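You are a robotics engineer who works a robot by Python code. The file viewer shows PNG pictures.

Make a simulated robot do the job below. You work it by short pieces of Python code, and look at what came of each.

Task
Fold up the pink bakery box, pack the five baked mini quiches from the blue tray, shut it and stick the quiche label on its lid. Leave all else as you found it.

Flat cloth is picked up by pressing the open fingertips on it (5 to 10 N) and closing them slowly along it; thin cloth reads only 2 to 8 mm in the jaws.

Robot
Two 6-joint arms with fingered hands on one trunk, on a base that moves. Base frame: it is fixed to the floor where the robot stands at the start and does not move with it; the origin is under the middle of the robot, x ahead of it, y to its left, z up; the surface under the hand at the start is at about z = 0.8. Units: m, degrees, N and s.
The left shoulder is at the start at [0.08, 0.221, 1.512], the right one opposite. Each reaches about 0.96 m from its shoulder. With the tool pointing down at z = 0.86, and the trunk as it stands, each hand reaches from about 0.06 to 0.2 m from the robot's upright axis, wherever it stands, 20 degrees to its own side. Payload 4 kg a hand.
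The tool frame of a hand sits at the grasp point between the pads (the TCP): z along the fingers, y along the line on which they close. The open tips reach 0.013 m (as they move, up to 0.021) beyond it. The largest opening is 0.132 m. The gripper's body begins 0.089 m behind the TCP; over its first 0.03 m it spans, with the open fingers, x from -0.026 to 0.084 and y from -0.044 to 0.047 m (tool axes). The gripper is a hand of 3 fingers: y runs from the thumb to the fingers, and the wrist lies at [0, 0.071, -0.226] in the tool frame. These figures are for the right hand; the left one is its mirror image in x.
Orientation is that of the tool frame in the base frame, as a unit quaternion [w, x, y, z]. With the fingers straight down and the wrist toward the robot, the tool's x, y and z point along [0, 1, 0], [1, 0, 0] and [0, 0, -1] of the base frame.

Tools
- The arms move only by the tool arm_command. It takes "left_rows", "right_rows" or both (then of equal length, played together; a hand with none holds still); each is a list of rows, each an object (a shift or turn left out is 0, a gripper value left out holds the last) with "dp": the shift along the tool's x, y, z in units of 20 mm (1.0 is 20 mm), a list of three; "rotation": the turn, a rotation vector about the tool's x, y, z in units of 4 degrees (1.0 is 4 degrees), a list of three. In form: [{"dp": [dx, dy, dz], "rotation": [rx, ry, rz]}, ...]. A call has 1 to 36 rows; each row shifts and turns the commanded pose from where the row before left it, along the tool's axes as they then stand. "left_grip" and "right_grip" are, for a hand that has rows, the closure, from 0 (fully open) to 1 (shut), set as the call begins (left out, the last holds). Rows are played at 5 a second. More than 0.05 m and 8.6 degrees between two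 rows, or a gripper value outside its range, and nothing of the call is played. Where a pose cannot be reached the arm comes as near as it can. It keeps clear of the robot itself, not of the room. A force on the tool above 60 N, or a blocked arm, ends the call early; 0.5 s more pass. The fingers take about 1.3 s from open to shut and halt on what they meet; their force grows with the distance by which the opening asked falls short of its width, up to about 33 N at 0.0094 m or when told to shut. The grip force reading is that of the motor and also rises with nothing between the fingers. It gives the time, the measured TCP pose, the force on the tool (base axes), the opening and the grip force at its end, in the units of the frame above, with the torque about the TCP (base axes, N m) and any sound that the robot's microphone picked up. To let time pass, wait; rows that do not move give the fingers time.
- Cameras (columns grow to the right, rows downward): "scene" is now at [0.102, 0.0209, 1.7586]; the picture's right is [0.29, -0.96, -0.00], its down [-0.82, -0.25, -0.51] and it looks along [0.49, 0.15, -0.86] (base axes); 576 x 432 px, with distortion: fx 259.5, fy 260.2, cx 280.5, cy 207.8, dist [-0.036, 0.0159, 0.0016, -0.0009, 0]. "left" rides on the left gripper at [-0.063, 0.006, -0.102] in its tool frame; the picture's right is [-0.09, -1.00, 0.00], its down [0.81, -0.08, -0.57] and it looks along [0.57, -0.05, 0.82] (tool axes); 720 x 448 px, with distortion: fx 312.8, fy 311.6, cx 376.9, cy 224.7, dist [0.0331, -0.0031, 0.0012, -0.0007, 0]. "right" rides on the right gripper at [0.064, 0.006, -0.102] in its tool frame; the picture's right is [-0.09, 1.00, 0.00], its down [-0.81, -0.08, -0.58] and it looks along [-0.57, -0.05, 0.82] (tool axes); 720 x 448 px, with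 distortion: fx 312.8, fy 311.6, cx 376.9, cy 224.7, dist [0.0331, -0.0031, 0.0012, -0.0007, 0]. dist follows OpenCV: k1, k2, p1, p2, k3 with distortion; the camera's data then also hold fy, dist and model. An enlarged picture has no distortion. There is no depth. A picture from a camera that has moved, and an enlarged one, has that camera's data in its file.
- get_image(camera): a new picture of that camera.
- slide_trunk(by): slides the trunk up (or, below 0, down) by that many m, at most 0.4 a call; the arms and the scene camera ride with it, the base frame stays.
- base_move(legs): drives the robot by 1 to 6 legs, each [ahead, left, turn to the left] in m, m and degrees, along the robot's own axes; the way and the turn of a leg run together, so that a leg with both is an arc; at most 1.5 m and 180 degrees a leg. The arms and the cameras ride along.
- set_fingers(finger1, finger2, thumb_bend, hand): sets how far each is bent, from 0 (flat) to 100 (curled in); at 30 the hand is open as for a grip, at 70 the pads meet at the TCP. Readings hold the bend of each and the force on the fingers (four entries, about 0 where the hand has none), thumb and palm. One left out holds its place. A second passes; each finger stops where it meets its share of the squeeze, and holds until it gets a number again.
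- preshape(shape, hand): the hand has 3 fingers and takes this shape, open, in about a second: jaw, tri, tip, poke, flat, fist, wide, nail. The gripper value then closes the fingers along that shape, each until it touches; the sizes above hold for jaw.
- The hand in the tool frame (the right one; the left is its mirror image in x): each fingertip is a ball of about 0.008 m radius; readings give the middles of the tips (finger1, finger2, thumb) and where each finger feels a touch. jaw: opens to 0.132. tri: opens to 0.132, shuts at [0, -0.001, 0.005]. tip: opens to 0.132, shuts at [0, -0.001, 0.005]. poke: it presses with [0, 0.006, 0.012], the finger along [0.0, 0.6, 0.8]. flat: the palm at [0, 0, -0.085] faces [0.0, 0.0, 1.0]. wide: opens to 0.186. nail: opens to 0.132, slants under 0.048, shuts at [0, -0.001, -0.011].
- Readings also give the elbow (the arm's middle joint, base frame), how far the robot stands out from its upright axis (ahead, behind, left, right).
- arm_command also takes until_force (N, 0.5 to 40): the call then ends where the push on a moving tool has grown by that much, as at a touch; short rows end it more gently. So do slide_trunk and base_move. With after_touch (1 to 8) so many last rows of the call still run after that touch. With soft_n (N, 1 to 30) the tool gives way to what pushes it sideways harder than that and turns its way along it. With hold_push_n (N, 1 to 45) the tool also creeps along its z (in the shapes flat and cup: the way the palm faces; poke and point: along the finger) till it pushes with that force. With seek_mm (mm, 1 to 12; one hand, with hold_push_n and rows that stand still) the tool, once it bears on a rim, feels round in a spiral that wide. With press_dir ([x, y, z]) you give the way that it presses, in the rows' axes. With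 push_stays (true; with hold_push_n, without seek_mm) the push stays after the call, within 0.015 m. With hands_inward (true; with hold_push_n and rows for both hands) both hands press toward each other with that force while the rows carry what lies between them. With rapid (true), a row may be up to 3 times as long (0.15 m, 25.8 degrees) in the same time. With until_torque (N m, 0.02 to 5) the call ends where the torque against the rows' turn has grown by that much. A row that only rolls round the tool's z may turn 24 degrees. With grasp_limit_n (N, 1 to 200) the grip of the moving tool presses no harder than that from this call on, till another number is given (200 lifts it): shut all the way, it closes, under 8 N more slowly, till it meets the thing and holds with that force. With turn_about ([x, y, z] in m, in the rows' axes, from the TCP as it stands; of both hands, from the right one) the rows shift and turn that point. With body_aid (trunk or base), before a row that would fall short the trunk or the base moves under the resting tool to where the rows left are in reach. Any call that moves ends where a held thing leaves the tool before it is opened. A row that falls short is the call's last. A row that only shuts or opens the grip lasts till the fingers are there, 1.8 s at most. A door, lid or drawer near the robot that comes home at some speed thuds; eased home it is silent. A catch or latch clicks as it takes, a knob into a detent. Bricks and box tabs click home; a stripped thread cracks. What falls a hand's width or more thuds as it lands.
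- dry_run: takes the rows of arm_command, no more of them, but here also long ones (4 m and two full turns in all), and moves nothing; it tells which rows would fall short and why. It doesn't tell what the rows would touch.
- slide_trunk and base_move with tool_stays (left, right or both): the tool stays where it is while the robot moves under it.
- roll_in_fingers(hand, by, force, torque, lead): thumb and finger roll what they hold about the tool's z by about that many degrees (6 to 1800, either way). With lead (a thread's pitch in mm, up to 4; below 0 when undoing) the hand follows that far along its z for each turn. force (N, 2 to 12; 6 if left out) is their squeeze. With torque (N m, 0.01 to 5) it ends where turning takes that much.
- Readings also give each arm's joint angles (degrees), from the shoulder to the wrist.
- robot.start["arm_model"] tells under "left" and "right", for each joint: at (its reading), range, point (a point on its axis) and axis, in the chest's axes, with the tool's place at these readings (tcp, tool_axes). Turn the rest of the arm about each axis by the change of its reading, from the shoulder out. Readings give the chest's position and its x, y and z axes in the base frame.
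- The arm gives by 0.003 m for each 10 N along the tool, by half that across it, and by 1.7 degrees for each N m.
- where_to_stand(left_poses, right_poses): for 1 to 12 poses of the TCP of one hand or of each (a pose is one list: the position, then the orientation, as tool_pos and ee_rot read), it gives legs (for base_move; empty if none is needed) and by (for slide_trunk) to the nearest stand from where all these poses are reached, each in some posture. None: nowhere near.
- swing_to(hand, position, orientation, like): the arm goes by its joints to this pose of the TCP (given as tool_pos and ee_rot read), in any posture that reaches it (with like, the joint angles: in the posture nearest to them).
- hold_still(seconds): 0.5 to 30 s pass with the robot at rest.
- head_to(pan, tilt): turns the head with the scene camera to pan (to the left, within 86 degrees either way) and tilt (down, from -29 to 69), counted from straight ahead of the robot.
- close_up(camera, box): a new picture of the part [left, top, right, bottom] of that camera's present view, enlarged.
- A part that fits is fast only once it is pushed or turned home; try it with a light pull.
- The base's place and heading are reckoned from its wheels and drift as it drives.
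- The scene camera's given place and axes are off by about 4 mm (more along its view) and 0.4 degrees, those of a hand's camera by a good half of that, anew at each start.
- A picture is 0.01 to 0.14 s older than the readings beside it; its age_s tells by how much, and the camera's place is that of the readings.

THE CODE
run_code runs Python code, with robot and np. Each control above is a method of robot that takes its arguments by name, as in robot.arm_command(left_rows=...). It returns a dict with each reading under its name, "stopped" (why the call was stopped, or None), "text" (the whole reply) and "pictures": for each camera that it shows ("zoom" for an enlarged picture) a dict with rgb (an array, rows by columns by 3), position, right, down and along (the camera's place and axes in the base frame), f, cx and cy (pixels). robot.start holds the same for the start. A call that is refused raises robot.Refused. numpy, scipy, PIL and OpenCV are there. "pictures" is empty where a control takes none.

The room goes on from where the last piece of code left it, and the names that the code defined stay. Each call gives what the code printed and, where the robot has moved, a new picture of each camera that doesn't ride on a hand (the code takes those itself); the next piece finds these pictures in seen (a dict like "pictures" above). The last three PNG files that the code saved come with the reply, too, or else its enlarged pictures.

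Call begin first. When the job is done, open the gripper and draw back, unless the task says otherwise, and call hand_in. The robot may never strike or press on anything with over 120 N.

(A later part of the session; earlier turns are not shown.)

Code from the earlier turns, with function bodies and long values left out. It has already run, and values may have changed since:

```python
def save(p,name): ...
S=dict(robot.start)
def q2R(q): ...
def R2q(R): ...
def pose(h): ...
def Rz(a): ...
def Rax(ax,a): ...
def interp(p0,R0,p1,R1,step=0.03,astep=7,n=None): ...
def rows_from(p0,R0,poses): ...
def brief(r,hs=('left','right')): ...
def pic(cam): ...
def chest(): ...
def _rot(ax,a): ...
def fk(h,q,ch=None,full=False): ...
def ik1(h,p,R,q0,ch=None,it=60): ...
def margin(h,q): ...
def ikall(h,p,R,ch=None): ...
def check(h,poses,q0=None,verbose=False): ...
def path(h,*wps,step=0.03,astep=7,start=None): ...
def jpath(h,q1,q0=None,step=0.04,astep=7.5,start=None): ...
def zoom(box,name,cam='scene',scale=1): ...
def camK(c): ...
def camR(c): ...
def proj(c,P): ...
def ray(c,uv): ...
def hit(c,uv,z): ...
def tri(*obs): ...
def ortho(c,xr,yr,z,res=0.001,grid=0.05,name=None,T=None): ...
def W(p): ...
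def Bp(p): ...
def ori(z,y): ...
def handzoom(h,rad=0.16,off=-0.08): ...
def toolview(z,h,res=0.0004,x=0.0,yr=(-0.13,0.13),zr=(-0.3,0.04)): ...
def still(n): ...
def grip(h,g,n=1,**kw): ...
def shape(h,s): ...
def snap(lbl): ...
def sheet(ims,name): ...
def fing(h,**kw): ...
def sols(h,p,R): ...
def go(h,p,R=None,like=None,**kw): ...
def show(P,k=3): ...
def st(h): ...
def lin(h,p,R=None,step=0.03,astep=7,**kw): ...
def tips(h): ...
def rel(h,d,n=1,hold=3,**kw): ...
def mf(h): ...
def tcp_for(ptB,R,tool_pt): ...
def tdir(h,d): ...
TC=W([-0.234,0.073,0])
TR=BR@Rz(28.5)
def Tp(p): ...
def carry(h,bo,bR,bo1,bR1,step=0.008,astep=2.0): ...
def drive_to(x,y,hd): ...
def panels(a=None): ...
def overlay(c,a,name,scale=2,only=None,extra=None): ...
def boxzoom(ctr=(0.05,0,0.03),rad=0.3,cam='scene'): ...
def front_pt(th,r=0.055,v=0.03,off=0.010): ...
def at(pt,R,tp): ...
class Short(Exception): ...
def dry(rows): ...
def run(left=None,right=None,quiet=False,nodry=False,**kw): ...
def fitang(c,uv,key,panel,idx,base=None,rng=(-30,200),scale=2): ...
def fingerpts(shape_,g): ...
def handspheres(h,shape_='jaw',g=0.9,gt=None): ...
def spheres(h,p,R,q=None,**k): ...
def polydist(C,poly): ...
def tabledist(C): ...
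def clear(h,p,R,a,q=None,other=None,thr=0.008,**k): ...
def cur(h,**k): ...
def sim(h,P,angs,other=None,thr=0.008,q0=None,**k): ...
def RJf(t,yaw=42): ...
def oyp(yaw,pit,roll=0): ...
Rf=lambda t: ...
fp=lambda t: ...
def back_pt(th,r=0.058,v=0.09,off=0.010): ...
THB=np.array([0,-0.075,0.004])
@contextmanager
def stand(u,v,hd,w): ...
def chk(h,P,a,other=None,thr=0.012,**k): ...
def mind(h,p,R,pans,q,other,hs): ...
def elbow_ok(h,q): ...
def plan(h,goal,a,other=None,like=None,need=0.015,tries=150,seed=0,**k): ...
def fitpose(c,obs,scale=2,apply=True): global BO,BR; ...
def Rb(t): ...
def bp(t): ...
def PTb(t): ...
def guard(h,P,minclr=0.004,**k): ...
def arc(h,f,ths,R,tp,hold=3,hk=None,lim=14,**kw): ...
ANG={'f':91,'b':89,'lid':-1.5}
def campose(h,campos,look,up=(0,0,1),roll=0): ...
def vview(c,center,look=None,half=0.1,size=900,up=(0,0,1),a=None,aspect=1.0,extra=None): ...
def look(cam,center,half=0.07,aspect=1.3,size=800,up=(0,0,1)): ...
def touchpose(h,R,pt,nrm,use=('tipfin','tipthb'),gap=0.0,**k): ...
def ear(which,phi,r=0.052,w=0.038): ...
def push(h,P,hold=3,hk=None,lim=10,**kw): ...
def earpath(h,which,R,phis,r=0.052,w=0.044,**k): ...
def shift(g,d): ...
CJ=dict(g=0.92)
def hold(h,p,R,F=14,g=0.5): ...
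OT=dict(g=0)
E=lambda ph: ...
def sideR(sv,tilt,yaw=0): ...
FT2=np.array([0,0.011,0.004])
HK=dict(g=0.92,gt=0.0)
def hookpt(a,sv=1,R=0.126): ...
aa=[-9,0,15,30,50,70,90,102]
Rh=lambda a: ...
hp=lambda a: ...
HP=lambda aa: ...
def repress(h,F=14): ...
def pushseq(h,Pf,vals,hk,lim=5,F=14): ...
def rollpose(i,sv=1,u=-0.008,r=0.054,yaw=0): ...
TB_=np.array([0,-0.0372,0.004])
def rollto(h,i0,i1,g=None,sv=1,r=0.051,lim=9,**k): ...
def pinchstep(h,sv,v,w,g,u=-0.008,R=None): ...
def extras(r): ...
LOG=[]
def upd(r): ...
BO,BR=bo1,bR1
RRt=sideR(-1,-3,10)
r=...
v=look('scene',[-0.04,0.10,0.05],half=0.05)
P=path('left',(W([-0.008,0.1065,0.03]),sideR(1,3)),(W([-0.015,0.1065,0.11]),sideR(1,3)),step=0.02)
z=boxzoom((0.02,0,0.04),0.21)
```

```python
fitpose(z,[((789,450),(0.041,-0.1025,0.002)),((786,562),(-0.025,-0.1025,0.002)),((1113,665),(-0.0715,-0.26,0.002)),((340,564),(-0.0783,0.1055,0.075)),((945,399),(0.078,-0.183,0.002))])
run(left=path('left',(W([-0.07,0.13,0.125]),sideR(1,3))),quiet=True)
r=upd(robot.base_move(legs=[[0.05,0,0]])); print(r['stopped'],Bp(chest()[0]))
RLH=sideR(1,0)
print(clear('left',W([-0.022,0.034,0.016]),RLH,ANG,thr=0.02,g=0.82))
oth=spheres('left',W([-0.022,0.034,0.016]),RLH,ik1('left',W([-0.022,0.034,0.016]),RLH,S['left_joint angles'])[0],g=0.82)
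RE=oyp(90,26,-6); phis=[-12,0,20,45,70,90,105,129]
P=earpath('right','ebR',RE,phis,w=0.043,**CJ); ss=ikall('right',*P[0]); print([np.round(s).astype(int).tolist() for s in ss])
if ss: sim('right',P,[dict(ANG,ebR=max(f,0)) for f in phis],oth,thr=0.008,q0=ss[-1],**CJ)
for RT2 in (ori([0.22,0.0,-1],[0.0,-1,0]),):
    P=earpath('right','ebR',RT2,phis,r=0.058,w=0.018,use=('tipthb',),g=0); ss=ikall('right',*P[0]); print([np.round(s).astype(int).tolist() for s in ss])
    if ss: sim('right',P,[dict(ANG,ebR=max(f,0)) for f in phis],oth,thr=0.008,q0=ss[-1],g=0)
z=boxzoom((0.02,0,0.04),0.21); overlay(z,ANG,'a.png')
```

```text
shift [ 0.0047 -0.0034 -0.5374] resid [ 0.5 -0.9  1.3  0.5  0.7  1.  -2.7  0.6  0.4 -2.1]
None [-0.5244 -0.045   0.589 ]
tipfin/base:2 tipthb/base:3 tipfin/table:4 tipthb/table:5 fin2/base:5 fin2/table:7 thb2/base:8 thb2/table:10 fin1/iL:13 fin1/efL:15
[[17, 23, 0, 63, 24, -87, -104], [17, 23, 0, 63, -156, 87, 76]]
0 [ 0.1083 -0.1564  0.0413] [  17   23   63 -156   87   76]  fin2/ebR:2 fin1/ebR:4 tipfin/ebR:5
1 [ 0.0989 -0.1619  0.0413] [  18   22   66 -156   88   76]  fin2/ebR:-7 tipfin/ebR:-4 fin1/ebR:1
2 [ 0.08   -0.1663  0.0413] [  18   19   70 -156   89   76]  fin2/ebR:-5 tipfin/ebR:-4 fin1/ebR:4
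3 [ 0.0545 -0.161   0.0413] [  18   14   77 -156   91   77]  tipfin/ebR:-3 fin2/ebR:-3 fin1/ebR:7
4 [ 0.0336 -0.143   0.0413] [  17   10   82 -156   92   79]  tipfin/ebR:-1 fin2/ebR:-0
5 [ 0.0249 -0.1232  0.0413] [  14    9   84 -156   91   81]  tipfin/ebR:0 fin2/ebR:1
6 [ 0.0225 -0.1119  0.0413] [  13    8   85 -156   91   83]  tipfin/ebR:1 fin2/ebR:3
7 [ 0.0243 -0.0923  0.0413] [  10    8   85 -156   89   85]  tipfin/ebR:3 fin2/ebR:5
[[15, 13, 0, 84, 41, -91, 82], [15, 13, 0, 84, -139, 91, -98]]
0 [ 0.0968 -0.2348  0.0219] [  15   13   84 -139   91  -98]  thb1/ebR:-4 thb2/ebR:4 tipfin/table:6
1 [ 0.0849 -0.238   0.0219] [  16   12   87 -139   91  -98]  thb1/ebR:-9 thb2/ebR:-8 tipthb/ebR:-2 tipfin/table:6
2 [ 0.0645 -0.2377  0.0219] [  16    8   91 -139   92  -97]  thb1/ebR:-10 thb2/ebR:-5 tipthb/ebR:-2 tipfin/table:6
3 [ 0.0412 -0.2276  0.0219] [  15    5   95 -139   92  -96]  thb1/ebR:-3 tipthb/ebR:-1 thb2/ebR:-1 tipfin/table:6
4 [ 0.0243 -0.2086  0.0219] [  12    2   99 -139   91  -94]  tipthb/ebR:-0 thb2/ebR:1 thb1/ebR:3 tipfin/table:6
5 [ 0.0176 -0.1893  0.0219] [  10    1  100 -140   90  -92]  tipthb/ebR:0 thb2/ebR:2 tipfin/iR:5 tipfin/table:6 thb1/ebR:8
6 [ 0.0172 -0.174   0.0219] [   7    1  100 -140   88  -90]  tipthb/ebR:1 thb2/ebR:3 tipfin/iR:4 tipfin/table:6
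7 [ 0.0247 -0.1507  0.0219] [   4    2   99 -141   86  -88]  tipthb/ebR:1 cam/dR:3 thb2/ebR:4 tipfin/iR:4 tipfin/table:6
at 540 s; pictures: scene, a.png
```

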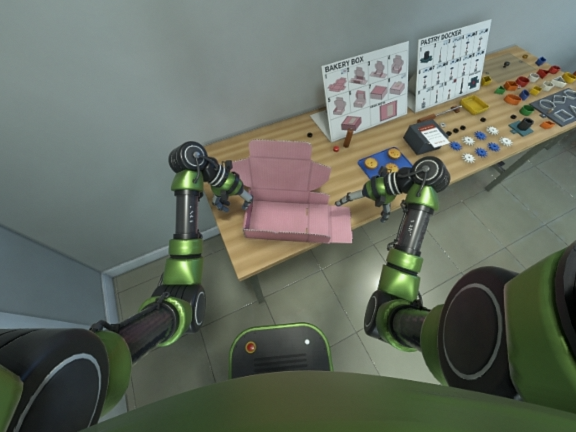

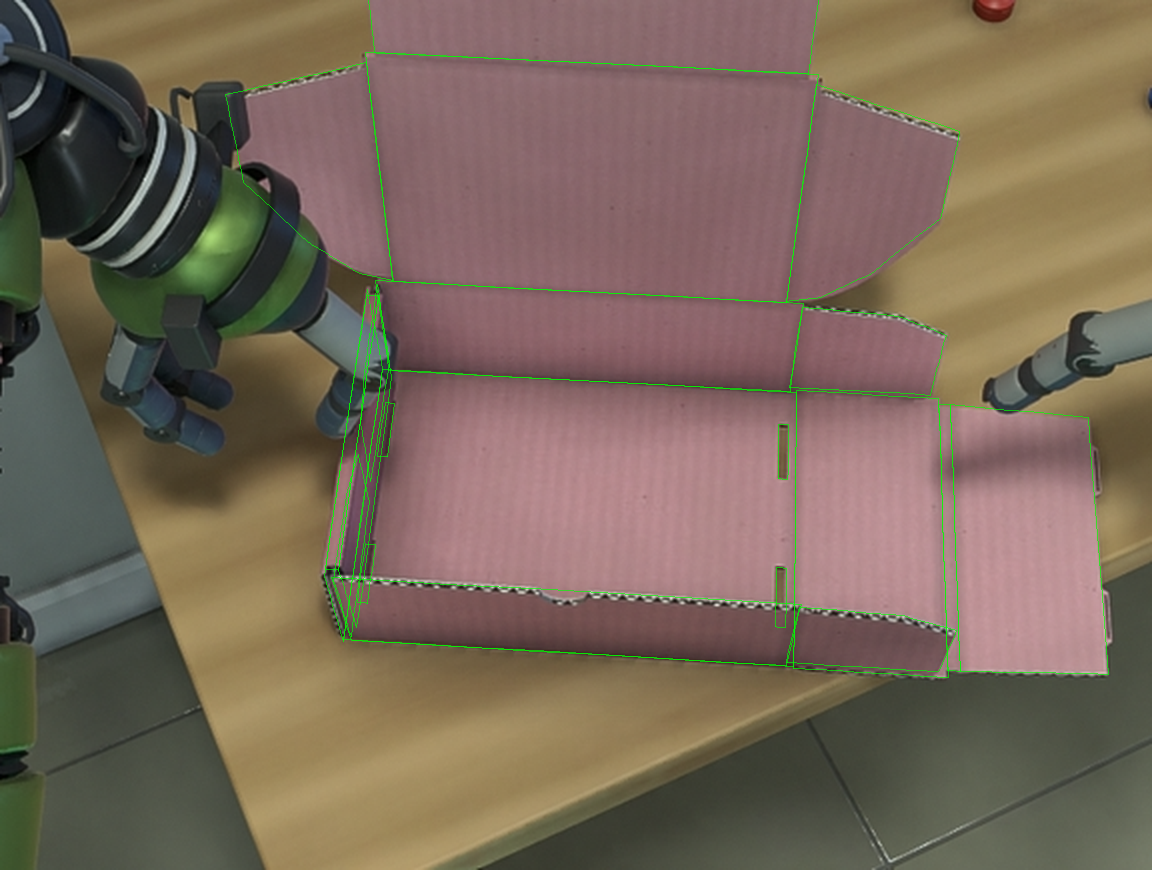

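```python
grip('left',0.82)
P=path('left',(W([-0.022,0.034,0.115]),RLH),(W([-0.022,0.034,0.03]),RLH)); print(chk('left',P,ANG,None,thr=0.006,g=0.82)); run(left=P,quiet=True)
hold('left',[-0.022,0.034],RLH,F=13)
grip('right',0.92)
EB=lambda ph:earpath('right','ebR',RE,ph,w=0.039,**CJ)
P=EB(np.linspace(-18,129,25))
P0=plan('right',shift(P[0],[0,-0.05,0.01]),ANG,cur('left',g=0.82),**CJ); run(right=P0,quiet=True)
run(right=path('right',P[0]),quiet=True)
push('right',P[:12],hk=CJ,lim=4); push('right',P[12:],hk=CJ,lim=4)
push('right',EB(np.linspace(129,66,7)),hk=CJ,lim=4)
ANG['ebR']=90
v=look('scene',[0.0,-0.09,0.04],half=0.1); overlay(v,ANG,'a.png',scale=1)
```

```text
([], array([ -18.4286,   13.2639,    0.    ,   86.6482, -140.5999,   91.3753,  -76.0713]))
left B [-0.0252  0.0323  0.0169] z [ 0.0086 -0.0023 -1.    ] y [ 0.0002  1.     -0.0023] F [-3.356   2.2665 14.4   ] w 0.0233 J [-18.9, 12.1, 0.0, 86.4, -140.8, 89.6, -77.0] ff [4.9, 2.0, 0.0, 0.0, 6.8, 0.0]
plan right try 7 rows 25 q1 [  22.   26.   60. -156.   88.   72.] end clearance 0.016
push F [ 0.8031 -1.2992  0.07  ] ff [1.1, 0.0, 0.1, 0.0, 0.0, 0.0] [[0.0159, 0.0165, 0.0105], None, None] | other F [-2.   2.9  9.6]
push F [-0.2569 -0.9028 -0.11  ] ff [0.0, 1.1, 0.1, 0.0, 0.0, 0.0] [None, [-0.0157, 0.0117, 0.0142], None] | other F [-1.5  1.7 10.2]
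push F [-0.076   0.0763  0.31  ] ff [0.0, 0.0, 0.1, 0.0, 0.3, 0.1] None | other F [-0.7  2.2 10.2]
at 568 s; pictures: scene, a.png
```

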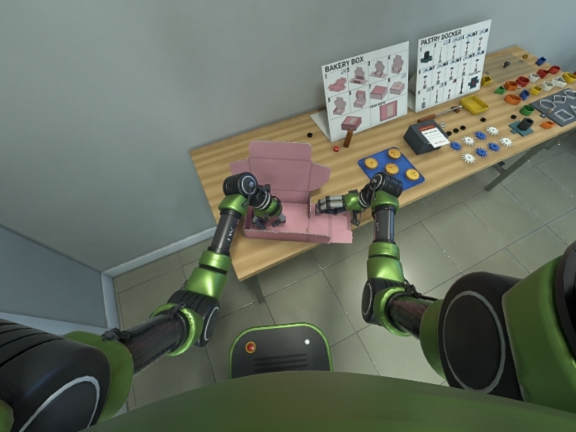

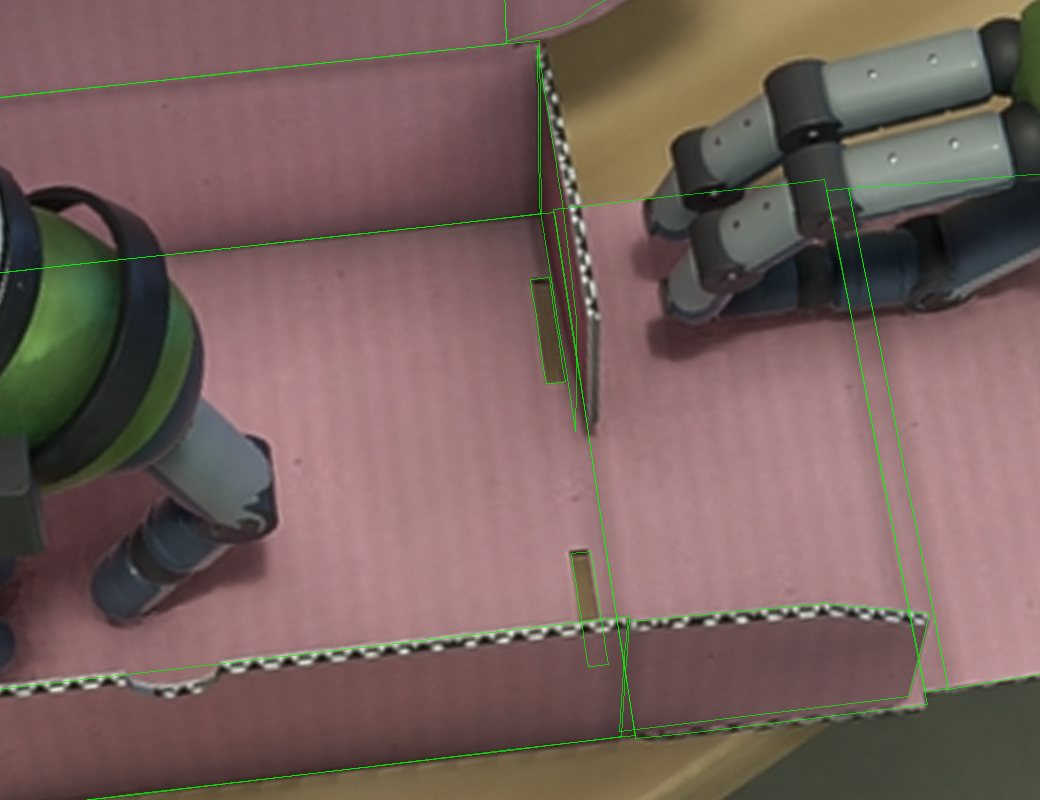

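```python
EB=lambda ph:earpath('right','ebR',RE,ph,w=0.041,**CJ)
push('right',EB(np.linspace(70,133,10)),hk=CJ,lim=4); push('right',EB(np.linspace(133,66,7)),hk=CJ,lim=4)
v=look('scene',[0.0,-0.09,0.04],half=0.1); overlay(v,ANG,'a.png',scale=1)
RT_=ori([0.17,-0.08,-1],[0.0,-1,0])
EF=lambda ph:earpath('right','efR',RT_,ph,r=0.058,w=0.016,use=('tipthb',),g=0)
phis=[-12,0,15,40,65,90,110,127]; P=EF(phis); ss=ikall('right',*P[0])
sim('right',P,[dict(ANG,efR=max(f,0)) for f in phis],cur('left',g=0.82),thr=0.008,q0=ss[-1],g=0)
run(right=path('right',shift(pose('right'),[0,-0.07,0.03])),quiet=True)
pre=shift(P[0],[-0.01,-0.05,0.03])
P0=plan('right',pre,ANG,cur('left',g=0.82),like=ss[-1],g=0.7); run(right=P0,quiet=True); st('right'); print(clear('right',*pose('right'),ANG,thr=0.02,g=0))
```

```text
push F [-0.4664 -0.6659 -0.33  ] ff [0.0, 1.0, 0.0, 0.1, 0.0, 0.1] [None, [-0.0169, 0.0127, 0.0145], None] | other F [-0.6  1.8 10. ]
push F [-0.0157  0.0368  0.47  ] ff [0.1, 0.0, 0.0, 0.0, 0.1, 0.1] None | other F [-1.6  1.4 10.8]
0 [-0.0993 -0.2343  0.0257] [  16  -15  117 -143   96  -94]  
1 [-0.0875 -0.2375  0.0257] [  16  -13  116 -143   97  -94]  tipthb/efR:-0 thb2/efR:0 thb1/efR:2 tipthb/oR:8
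2 [-0.0721 -0.2379  0.0257] [  16  -11  114 -143   97  -94]  tipthb/efR:-0 thb2/efR:1 thb1/efR:4 tipthb/oR:6
3 [-0.048  -0.2299  0.0257] [  14   -7  110 -144   96  -92]  tipthb/efR:-0 thb2/efR:1 thb1/efR:6 tipthb/oR:6
4 [-0.0295 -0.2124  0.0257] [  11   -5  108 -144   94  -90]  tipthb/efR:-0 thb2/efR:2 tipthb/oR:6 thb1/efR:6
5 [-0.0202 -0.1888  0.0257] [   7   -3  106 -145   92  -87]  tipthb/efR:0 thb2/efR:2 thb1/efR:5 tipthb/oR:6 tipthb/base:7
6 [-0.0205 -0.1684  0.0257] [   3   -3  106 -146   90  -84]  tipthb/efR:1 thb2/efR:2 thb1/efR:3 tipthb/base:6
7 [-0.0262 -0.152   0.0257] [   1   -4  107 -146   89  -82]  tipthb/efR:1 thb2/efR:1 thb1/efR:2 tipthb/base:6
plan right try 0 rows 25 q1 [  26.  -14.  122. -142.  106.  -99.] end clearance 0.052
right B [-0.1109 -0.2829  0.0581] z [ 0.17   -0.0774 -0.9824] y [-0.0107 -0.997   0.0767] F [ 0.1312 -0.0528  0.1   ] w 0.0112 J [26.4, -15.3, 0.0, 122.8, -141.6, 106.7, -99.6] ff [0.0, 0.0, 0.0, 0.0, 0.1, 0.0]
at 582 s; pictures: scene, a.png
```

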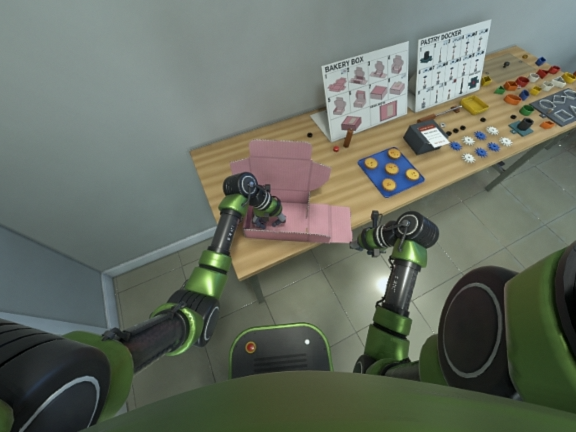

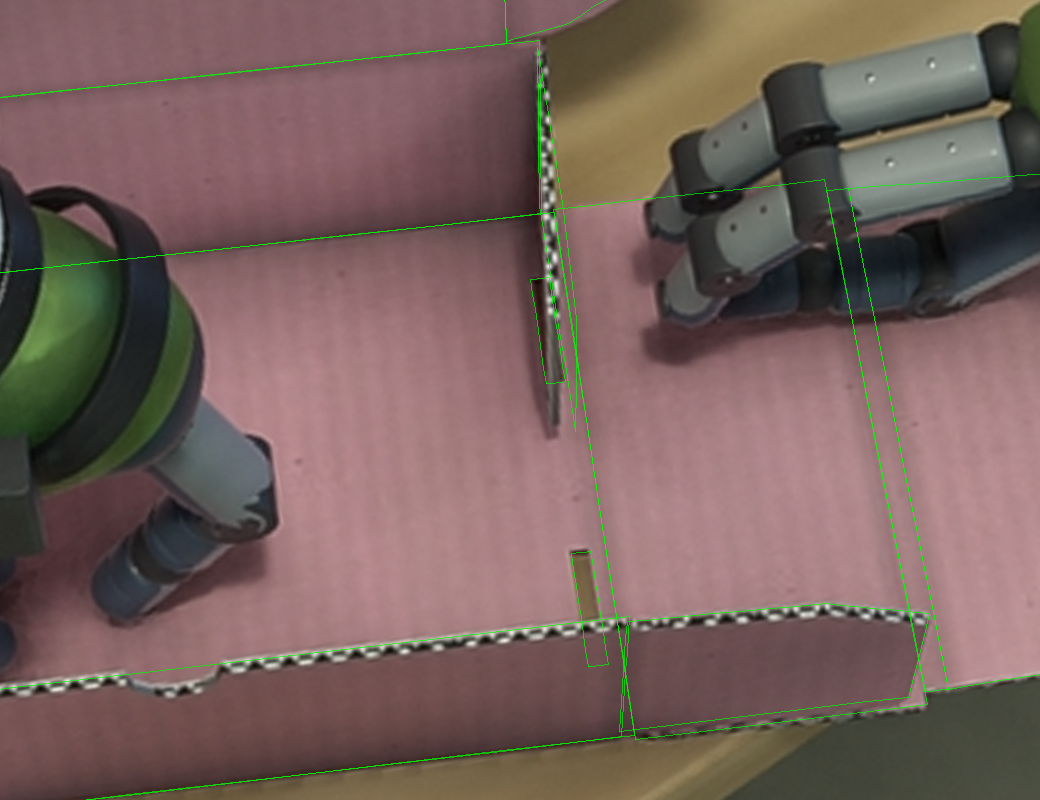

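```python
ANG['ebR']=94
grip('right',0)
P=EF([-12]); P1=path('right',P[0],step=0.015); print(chk('right',P1,ANG,cur('left',g=0.82),thr=0.005,g=0)); run(right=P1,quiet=True)
push('right',EF(np.linspace(-12,50,13)),hk=OT,lim=3)
push('right',EF(np.linspace(50,100,10)),hk=OT,lim=3)
push('right',EF(np.linspace(100,125,7)),hk=OT,lim=3)
push('right',EF(np.linspace(125,65,8)),hk=OT,lim=3)
ANG['efR']=90
v=look('scene',[0.0,-0.09,0.04],half=0.1); overlay(v,dict(ANG,ebR=90),'a.png',scale=1)
```

```text
([], array([  15.6297,  -15.1221,    0.    ,  117.394 , -143.4804,   96.3294,  -94.0045]))
push F [-0.6113 -0.8363  0.2   ] ff [0.0, 0.0, 0.0, 0.0, 0.9, 0.0] [None, None, [0.0053, -0.0839, 0.0098]] | other F [-0.3  1.  10.2]
push F [ 0.1389 -0.6582  0.06  ] ff [0.1, 0.0, 0.1, 0.1, 0.9, 0.0] [None, None, [-0.0057, -0.0841, 0.0041]] | other F [-0.6  1.9 10.6]
push F [ 0.5526 -0.6342 -0.12  ] ff [0.0, 0.0, 0.1, 0.1, 0.8, 0.0] [None, None, [-0.0045, -0.0833, 0.0008]] | other F [-1.   1.1 10.1]
push F [ 0.2023 -0.5008  0.42  ] ff [0.0, 0.1, 0.0, 0.1, 0.1, 0.0] None | other F [-0.3  2.3  9.6]
at 597 s; pictures: scene, a.png
```

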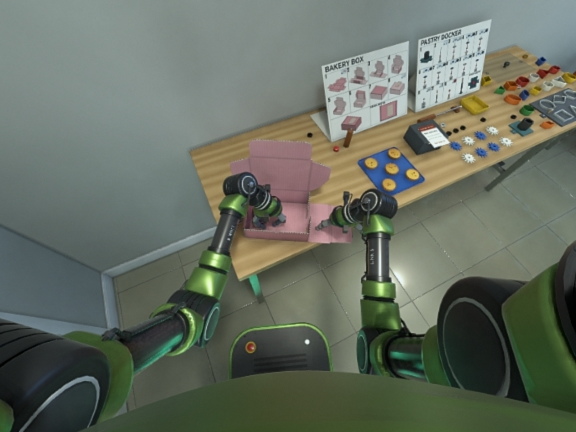

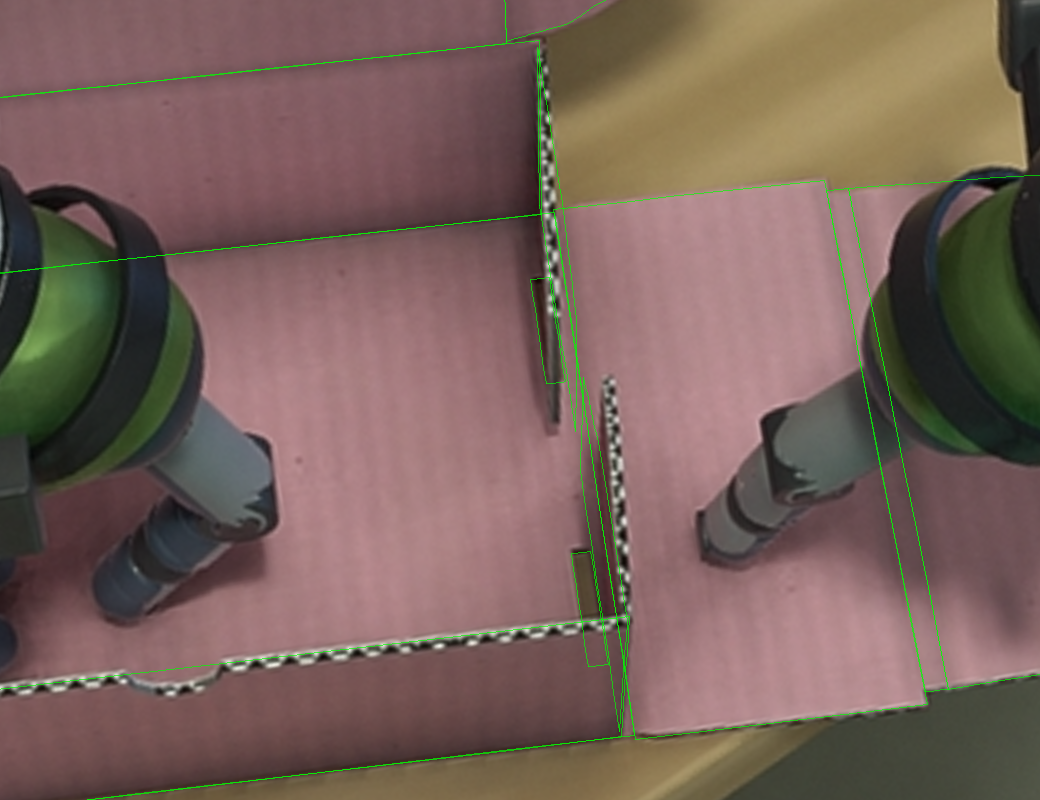

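```python
push('right',EF(np.linspace(70,128.5,12)),hk=OT,lim=3)
push('right',EF(np.linspace(128.5,70,8)),hk=OT,lim=3)
RT3=ori([0.3,-0.12,-1],[0.0,-1,0])
wp=[at([-0.02,-0.135,0.1],RT3,THB),at([0.012,-0.078,0.1],RT3,THB),at([0.014,-0.078,0.04],RT3,THB)]
P=path('right',*wp,step=0.02); print(chk('right',P,ANG,cur('left',g=0.82),thr=0.006,g=0))
g1=at([0.014,-0.103,0.04],RT3,THB); print(clear('right',*g1,dict(ANG,ebR=80),thr=0.008,g=0))
v=look('scene',[0.0,-0.09,0.04],half=0.1); overlay(v,dict(ANG,ebR=90),'a.png',scale=1)
```

```text
push F [ 0.1708 -0.5033  0.17  ] ff [0.0, 0.0, 0.1, 0.0, 0.8, 0.1] [None, None, [-0.0053, -0.0831, 0.0023]] | other F [0.4 0.5 9.7]
push F [-0.2532  0.1096 -0.05  ] ff [0.0, 0.0, 0.1, 0.0, 0.0, 0.0] None | other F [-0.8  1.5 10.7]
([], array([  -0.4048,   -1.755 ,    0.    ,  108.1905, -149.481 ,   85.3424,  -82.79  ]))
thb2/ebR:2 thb1/ebR:2 thb2/efR:4 tipthb/ebR:4 thb1/efR:5
at 604 s; pictures: scene, a.png
```

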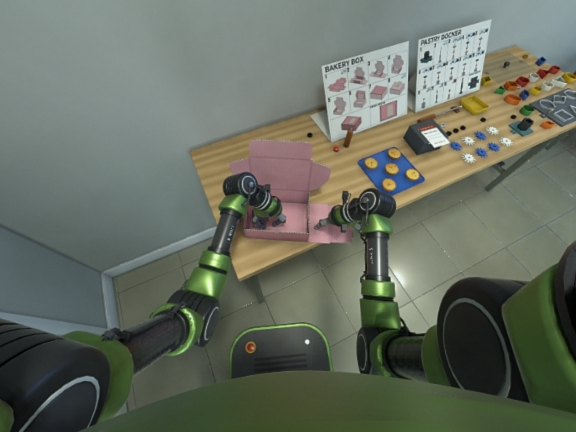

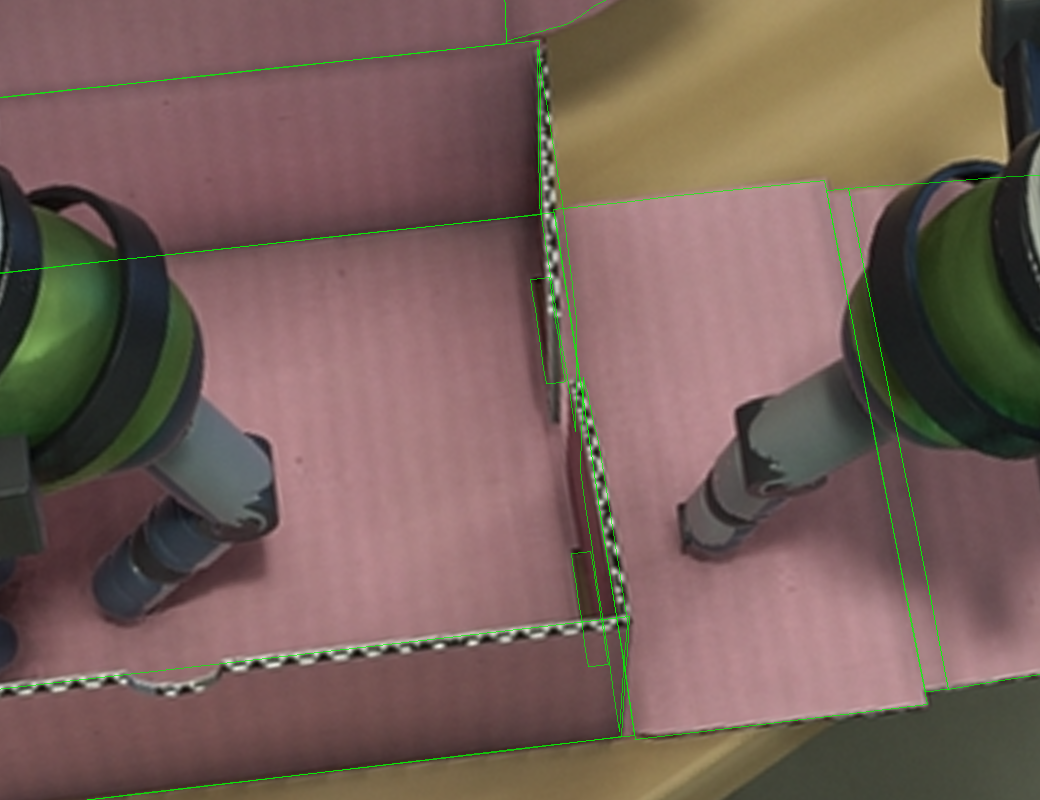

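```python
wp=[at([-0.02,-0.135,0.1],RT3,THB),at([0.016,-0.078,0.1],RT3,THB),at([0.02,-0.078,0.04],RT3,THB)]
run(right=path('right',*wp,step=0.02),quiet=True)
push('right',path('right',at([0.02,-0.100,0.04],RT3,THB),step=0.004),hk=OT,lim=3)
v=look('scene',[0.0,-0.09,0.04],half=0.08); overlay(v,dict(ANG,ebR=90),'a.png',scale=1)
push('right',path('right',wp[2],step=0.004),hk=OT,lim=3)
v=look('scene',[0.0,-0.09,0.04],half=0.08); overlay(v,dict(ANG,ebR=90),'b.png',scale=1)
```

```text
push F [0.0503 0.1627 0.02  ] ff [0.0, 0.0, 0.0, 0.0, 0.1, 0.1] None | other F [-0.7  1.6  9.1]
push F [-0.5249  0.1352  0.15  ] ff [0.0, 0.0, 0.0, 0.0, 0.0, 0.0] None | other F [ 0.8  1.4 10.5]
at 611 s; pictures: scene, a.png, b.png
```

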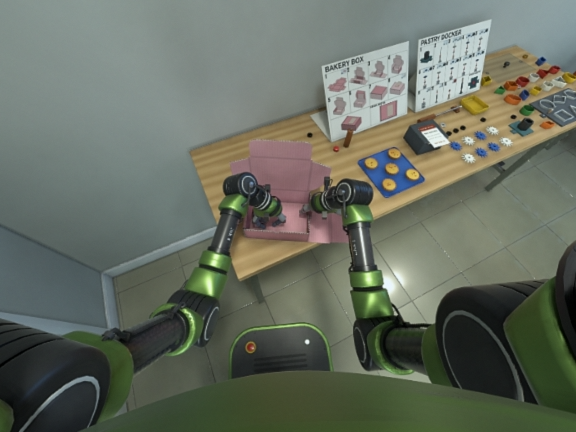

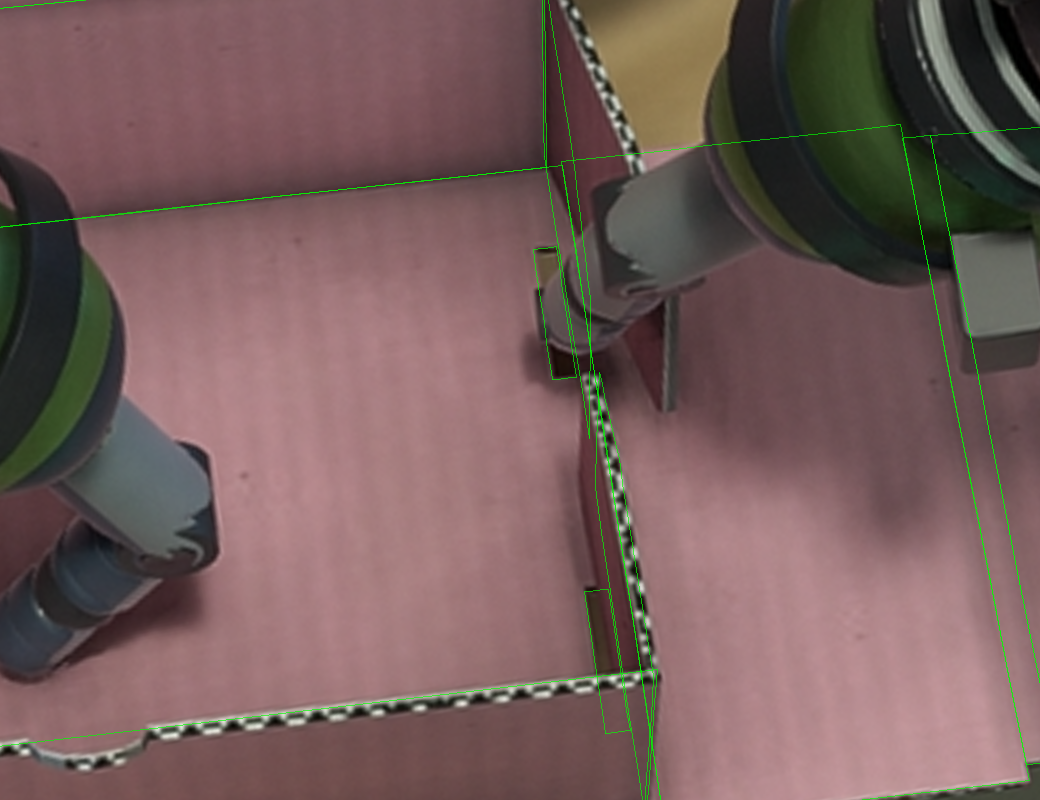

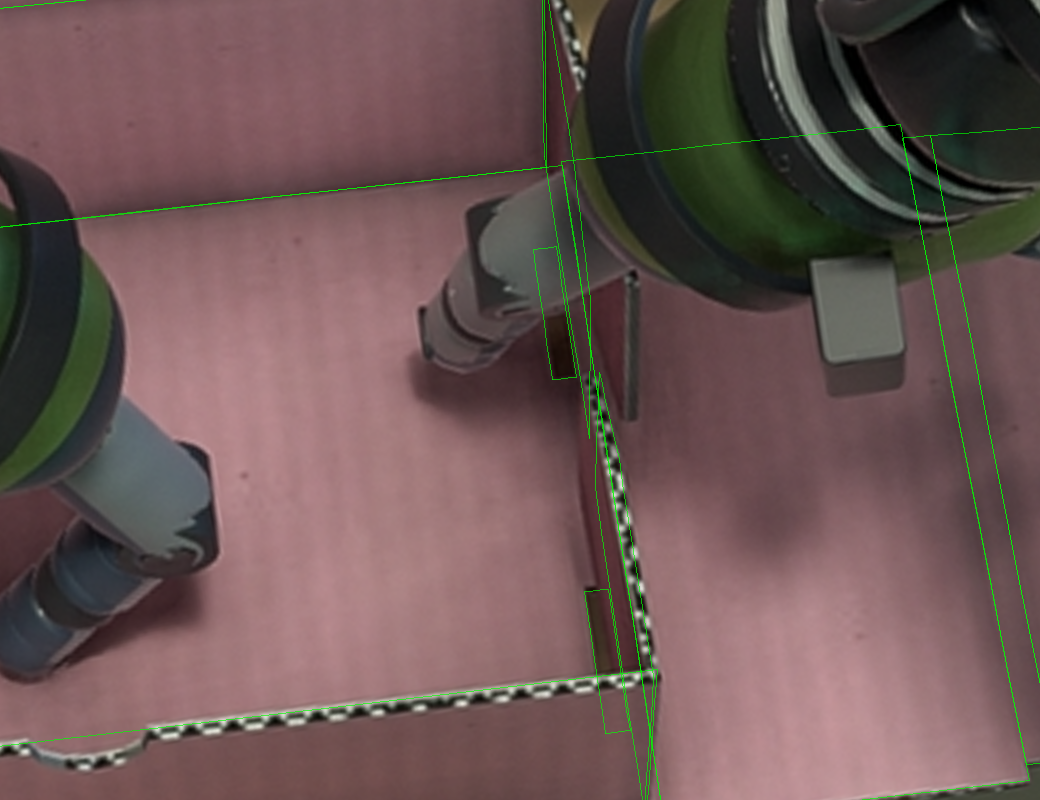

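```python
ANG.update(ebR=84,efR=91)
run(right=path('right',at([0.016,-0.078,0.1],RT3,THB),at([-0.03,-0.2,0.1],RT3,THB),step=0.025),quiet=True)
z=boxzoom((-0.02,-0.12,0.0),0.17)
overlay(z,ANG,'a.png',extra=[Bp(TC+TR@np.array([0,v,0])) for v in np.arange(-0.6,0,0.03)])
Rh=lambda a:sideR(-1,np.interp(a,[0,100],[48,35]),np.interp(a,[0,70],[-28,-8]))
hp=lambda a:hookpt(a,sv=-1,R=np.interp(a,[0,40],[0.136,0.127]))+np.array([np.interp(a,[10,60],[-0.048,-0.01]),0,0])
P=[at(hp(a),Rh(a),FT2) for a in aa]
q=sim('right',P,[dict(ANG,oR=max(0,min(90,a-9)) if a>12 else 0,iR=min(30,max(0,a*2.2+8))) for a in aa],cur('left',g=0.82),thr=0.012,**HK)
```

```text
0 [-0.0509 -0.2395 -0.0094] [  42   -6   82  -94   95 -105]  
1 [-0.0509 -0.2411  0.0119] [  42   -7   86  -93   95 -101]  tipfin/iR:-2 fin2/iR:-0 fin1/iR:4
2 [-0.0473 -0.2328  0.046 ] [ 40  -7  93 -95  97 -94]  tipfin/iR:-3 fin2/iR:0 fin1/iR:12
3 [-0.0361 -0.2161  0.0762] [ 36  -5  97 -96  98 -88]  tipfin/iR:-5 fin2/iR:-0
4 [-0.0213 -0.1852  0.1086] [ 29  -2 101 -98  98 -82]  tipfin/iR:-5 fin2/iR:0
5 [-0.0142 -0.1464  0.1304] [  22    1  103 -100   98  -77]  tipfin/iR:-4 fin2/iR:1
6 [-0.0141 -0.1026  0.1377] [  14    0  106 -104   92  -73]  tipfin/iR:-4 fin2/iR:1
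7 [-0.0141 -0.0759  0.1348] [  10    0  107 -106   88  -72]  tipfin/iR:-8 fin2/iR:-5 tipthb/o-palm:10 thb2/o-palm:15 tipthb/o-neck:15
at 613 s; pictures: scene, a.png
```

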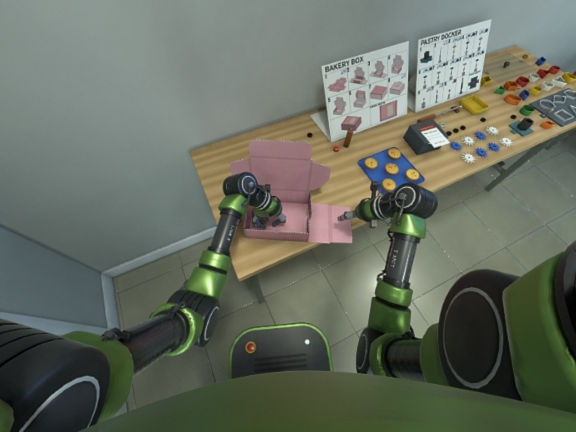

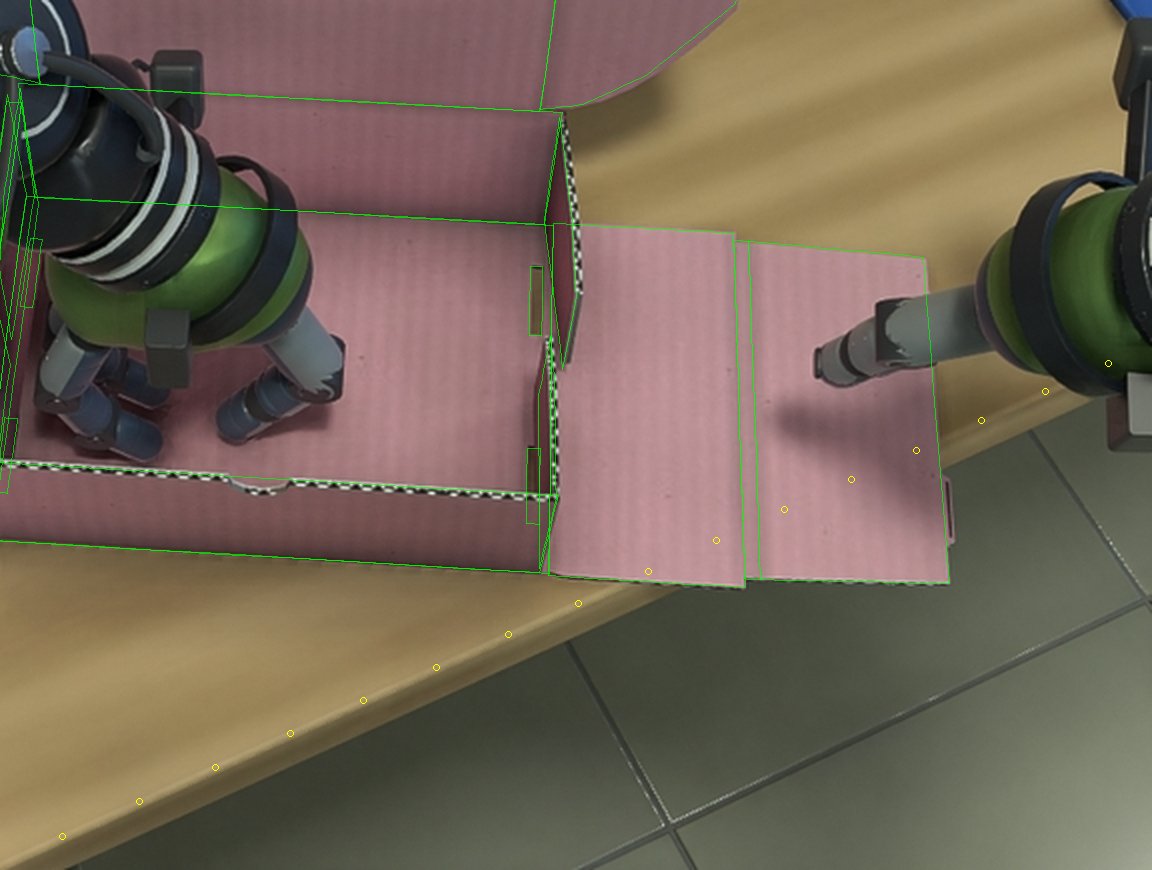

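```python
fing('right',finger1=67,finger2=67,thumb_bend=32)
P0=plan('right',shift(P[0],[-0.02,-0.045,0]),ANG,cur('left',g=0.82),**HK); run(right=P0,quiet=True); print(S['right_fingertips'])
P1=path('right',P[0],step=0.012); guard('right',P1,**HK); run(right=P1,quiet=True,until_force=5)
repress('left',13)
HP=lambda aa:[at(hp(a),Rh(a),FT2) for a in aa]
pushseq('right',HP,[-9,30,60,80],HK,lim=4,F=13)
v=look('scene',[-0.0,-0.11,0.06],half=0.12); overlay(v,dict(ANG,oR=76,iR=15),'a.png',scale=1)
```

```text
[66.0, 65.0, 33.0] [[0.0115, 0.0145, 0.0049], [-0.0119, 0.0149, 0.0062], [0.0003, -0.072, 0.0037]] [0.0, 0.0, 0.0, 0.0, 0.1, 0.0] None
plan right try 1 rows 10 q1 [  51.   -4.   80.  -96.  103. -106.] end clearance 0.024
[[0.0116, 0.013, 0.0048], [-0.0123, 0.0131, 0.0044], [0.0003, -0.072, 0.0037]]
left B [-0.0246  0.0323  0.0172] z [ 0.0082 -0.0004 -1.    ] y [ 0.0001  1.     -0.0004] F [-0.9711  0.2387 11.6   ] w 0.0229 J [-18.8, 12.3, 0.0, 86.0, -140.8, 89.4, -77.2] ff [2.5, 4.4, 0.0, 0.1, 4.7, 0.1]
push F [-0.0996 -0.4554 -0.53  ] ff [0.8, 0.0, 0.1, 0.0, 0.1, 0.0] [[0.01, 0.0059, 0.0041], None, None] | other F [-0.6 -0.4 11.7]
push F [-0.0652 -0.919  -0.73  ] ff [0.6, 0.0, 0.1, 0.0, 0.1, 0.0] [[0.0094, 0.0063, 0.0068], None, None] | other F [-0.2  0.4 12. ]
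push F [-0.262  -0.8397  0.26  ] ff [0.7, 0.0, 0.0, 0.0, 0.1, 0.0] [[0.01, 0.0081, 0.0111], None, None] | other F [-0.1  0.6 12.3]
at 634 s; pictures: scene, a.png
```

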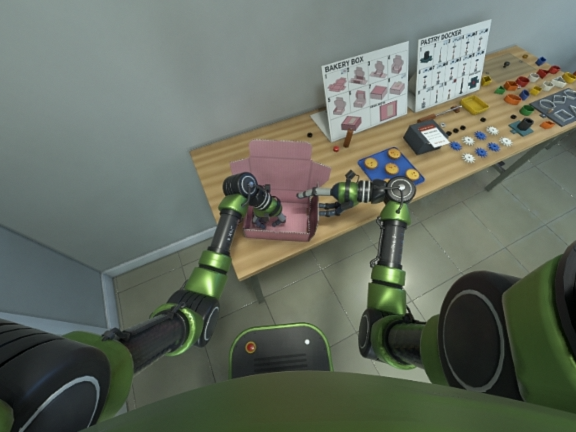

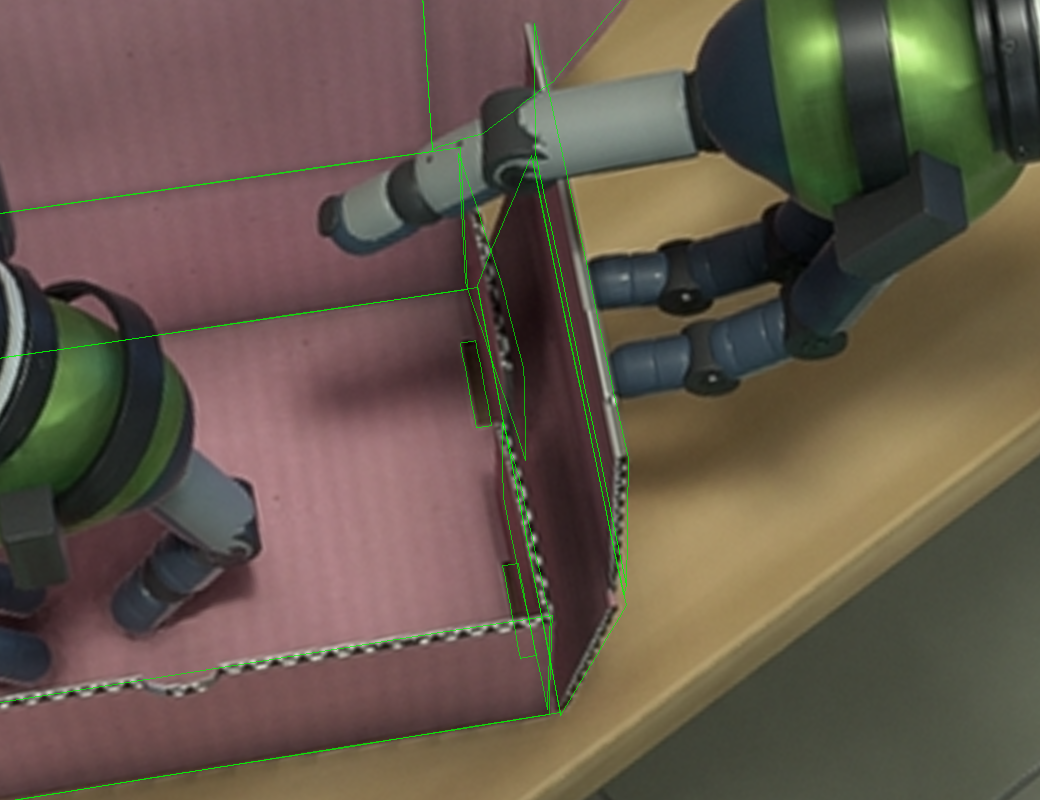

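```python
pushseq('right',HP,[80,100],HK,lim=5,F=13)
p,R=pose('right')
run(right=path('right',(p+BR@np.array([0,-0.07,0.0]),None),(p+BR@np.array([0,-0.16,0.0]),None),step=0.015),quiet=True); st('right')
ANG.update(oR=62,iR=13,ebR=88)
shape('right','jaw'); grip('right',0.565)
R32=sideR(-1,32,-10)
pre=[at([-0.008,-0.185,0.122],R32,TB_),at([-0.008,-0.16,0.127],R32,TB_),at([-0.008,-0.135,0.133],sideR(-1,32,-5),TB_)]
q=sim('right',pre,[ANG,dict(ANG,oR=66),dict(ANG,oR=76)],cur('left',g=0.82),thr=0.008,g=0.565)
for i in (15,45,70,90,100,120,135,150):
    g_,gg=rollpose(i,sv=-1,u=-0.012); print('i',i,'g',round(gg,2),end=' '); q=sim('right',[g_],dict(ANG,oR=90,iR=i),cur('left',g=0.82),thr=0.006,q0=q,g=gg)
print(clear('left',*pose('left'),dict(ANG,oR=90,iR=95),thr=0.02,g=0.82))
v=look('scene',[-0.0,-0.11,0.06],half=0.12); overlay(v,ANG,'a.png',scale=1)
```

```text
push F [ 0.0588 -1.7465  1.27  ] ff [2.1, 0.1, 0.1, 0.0, 0.0, 0.1] [[0.0073, 0.0119, 0.0142], None, None] | other F [ 0.3  1.1 12.2]
right B [-0.016  -0.2404  0.1357] z [ 0.0809  0.5703 -0.8174] y [-0.1153 -0.8093 -0.576 ] F [ 0.7342 -0.4482  0.4   ] w 0.0711 J [33.8, 5.2, 0.0, 101.3, -100.2, 110.3, -77.8] ff [0.0, 0.0, 0.0, 0.1, 0.0, 0.1]
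0 [-0.0138 -0.2182  0.1057] [  30    3  101 -106  104  -80]  
1 [-0.0138 -0.1932  0.1107] [  26    2  103 -106  102  -78]  thb2/iR:-1 tipthb/iR:-0 thb1/iR:7
2 [-0.0109 -0.1685  0.1167] [  22    4  102 -106  103  -78]  tipthb/iR:-2 thb2/iR:-2 thb1/iR:7
i 15 g 0.57 0 [-0.012  -0.1379  0.1205] [  17    5  102 -107  103  -77]  tipthb/iR:1 thb2/iR:3
i 45 g 0.57 0 [-0.012  -0.1106  0.1129] [  12    5  103 -112  100  -75]  tipthb/iR:1 thb2/iR:5
i 70 g 0.57 0 [-0.012  -0.0945  0.0986] [   7    5  103 -119   97  -74]  tipthb/iR:1
i 90 g 0.57 0 [-0.012  -0.0877  0.083 ] [   3    5  102 -125   95  -73]  tipthb/iR:1 tipfin/oR:3 tipfin/sR:5
i 100 g 0.59 0 [-0.012  -0.0853  0.0745] [   2    5  101 -127   95  -73]  tipfin/oR:-0 tipthb/iR:1 fin2/oR:4 tipfin/ebR:5 tipfin/efR:5
i 120 g 0.62 0 [-0.012  -0.0862  0.059 ] [  -1    5  100 -133   94  -73]  tipfin/oR:-0 tipthb/iR:1 fin2/oR:3 tipfin/ebR:4 tipfin/efR:5
i 135 g 0.67 0 [-0.012  -0.089   0.0485] [  -3    5   99 -138   93  -72]  tipfin/oR:-0 tipthb/iR:0 fin2/oR:3 tipfin/ebR:3 tipfin/efR:5 thb2/iR:6
i 150 g 0.74 0 [-0.012  -0.0935  0.0387] [  -4    5   98 -141   93  -72]  tipfin/oR:-1 tipthb/iR:-0 tipfin/ebR:3 fin2/oR:3 tipfin/efR:4 thb2/iR:5 fin2/ebR:6
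tipfin/base:3 tipthb/base:4 tipfin/table:5 tipthb/table:6 fin2/base:6 fin2/table:8 thb2/base:9 thb2/table:11 thb1/iR:12 thb0/iR:12
at 642 s; pictures: scene, a.png
```

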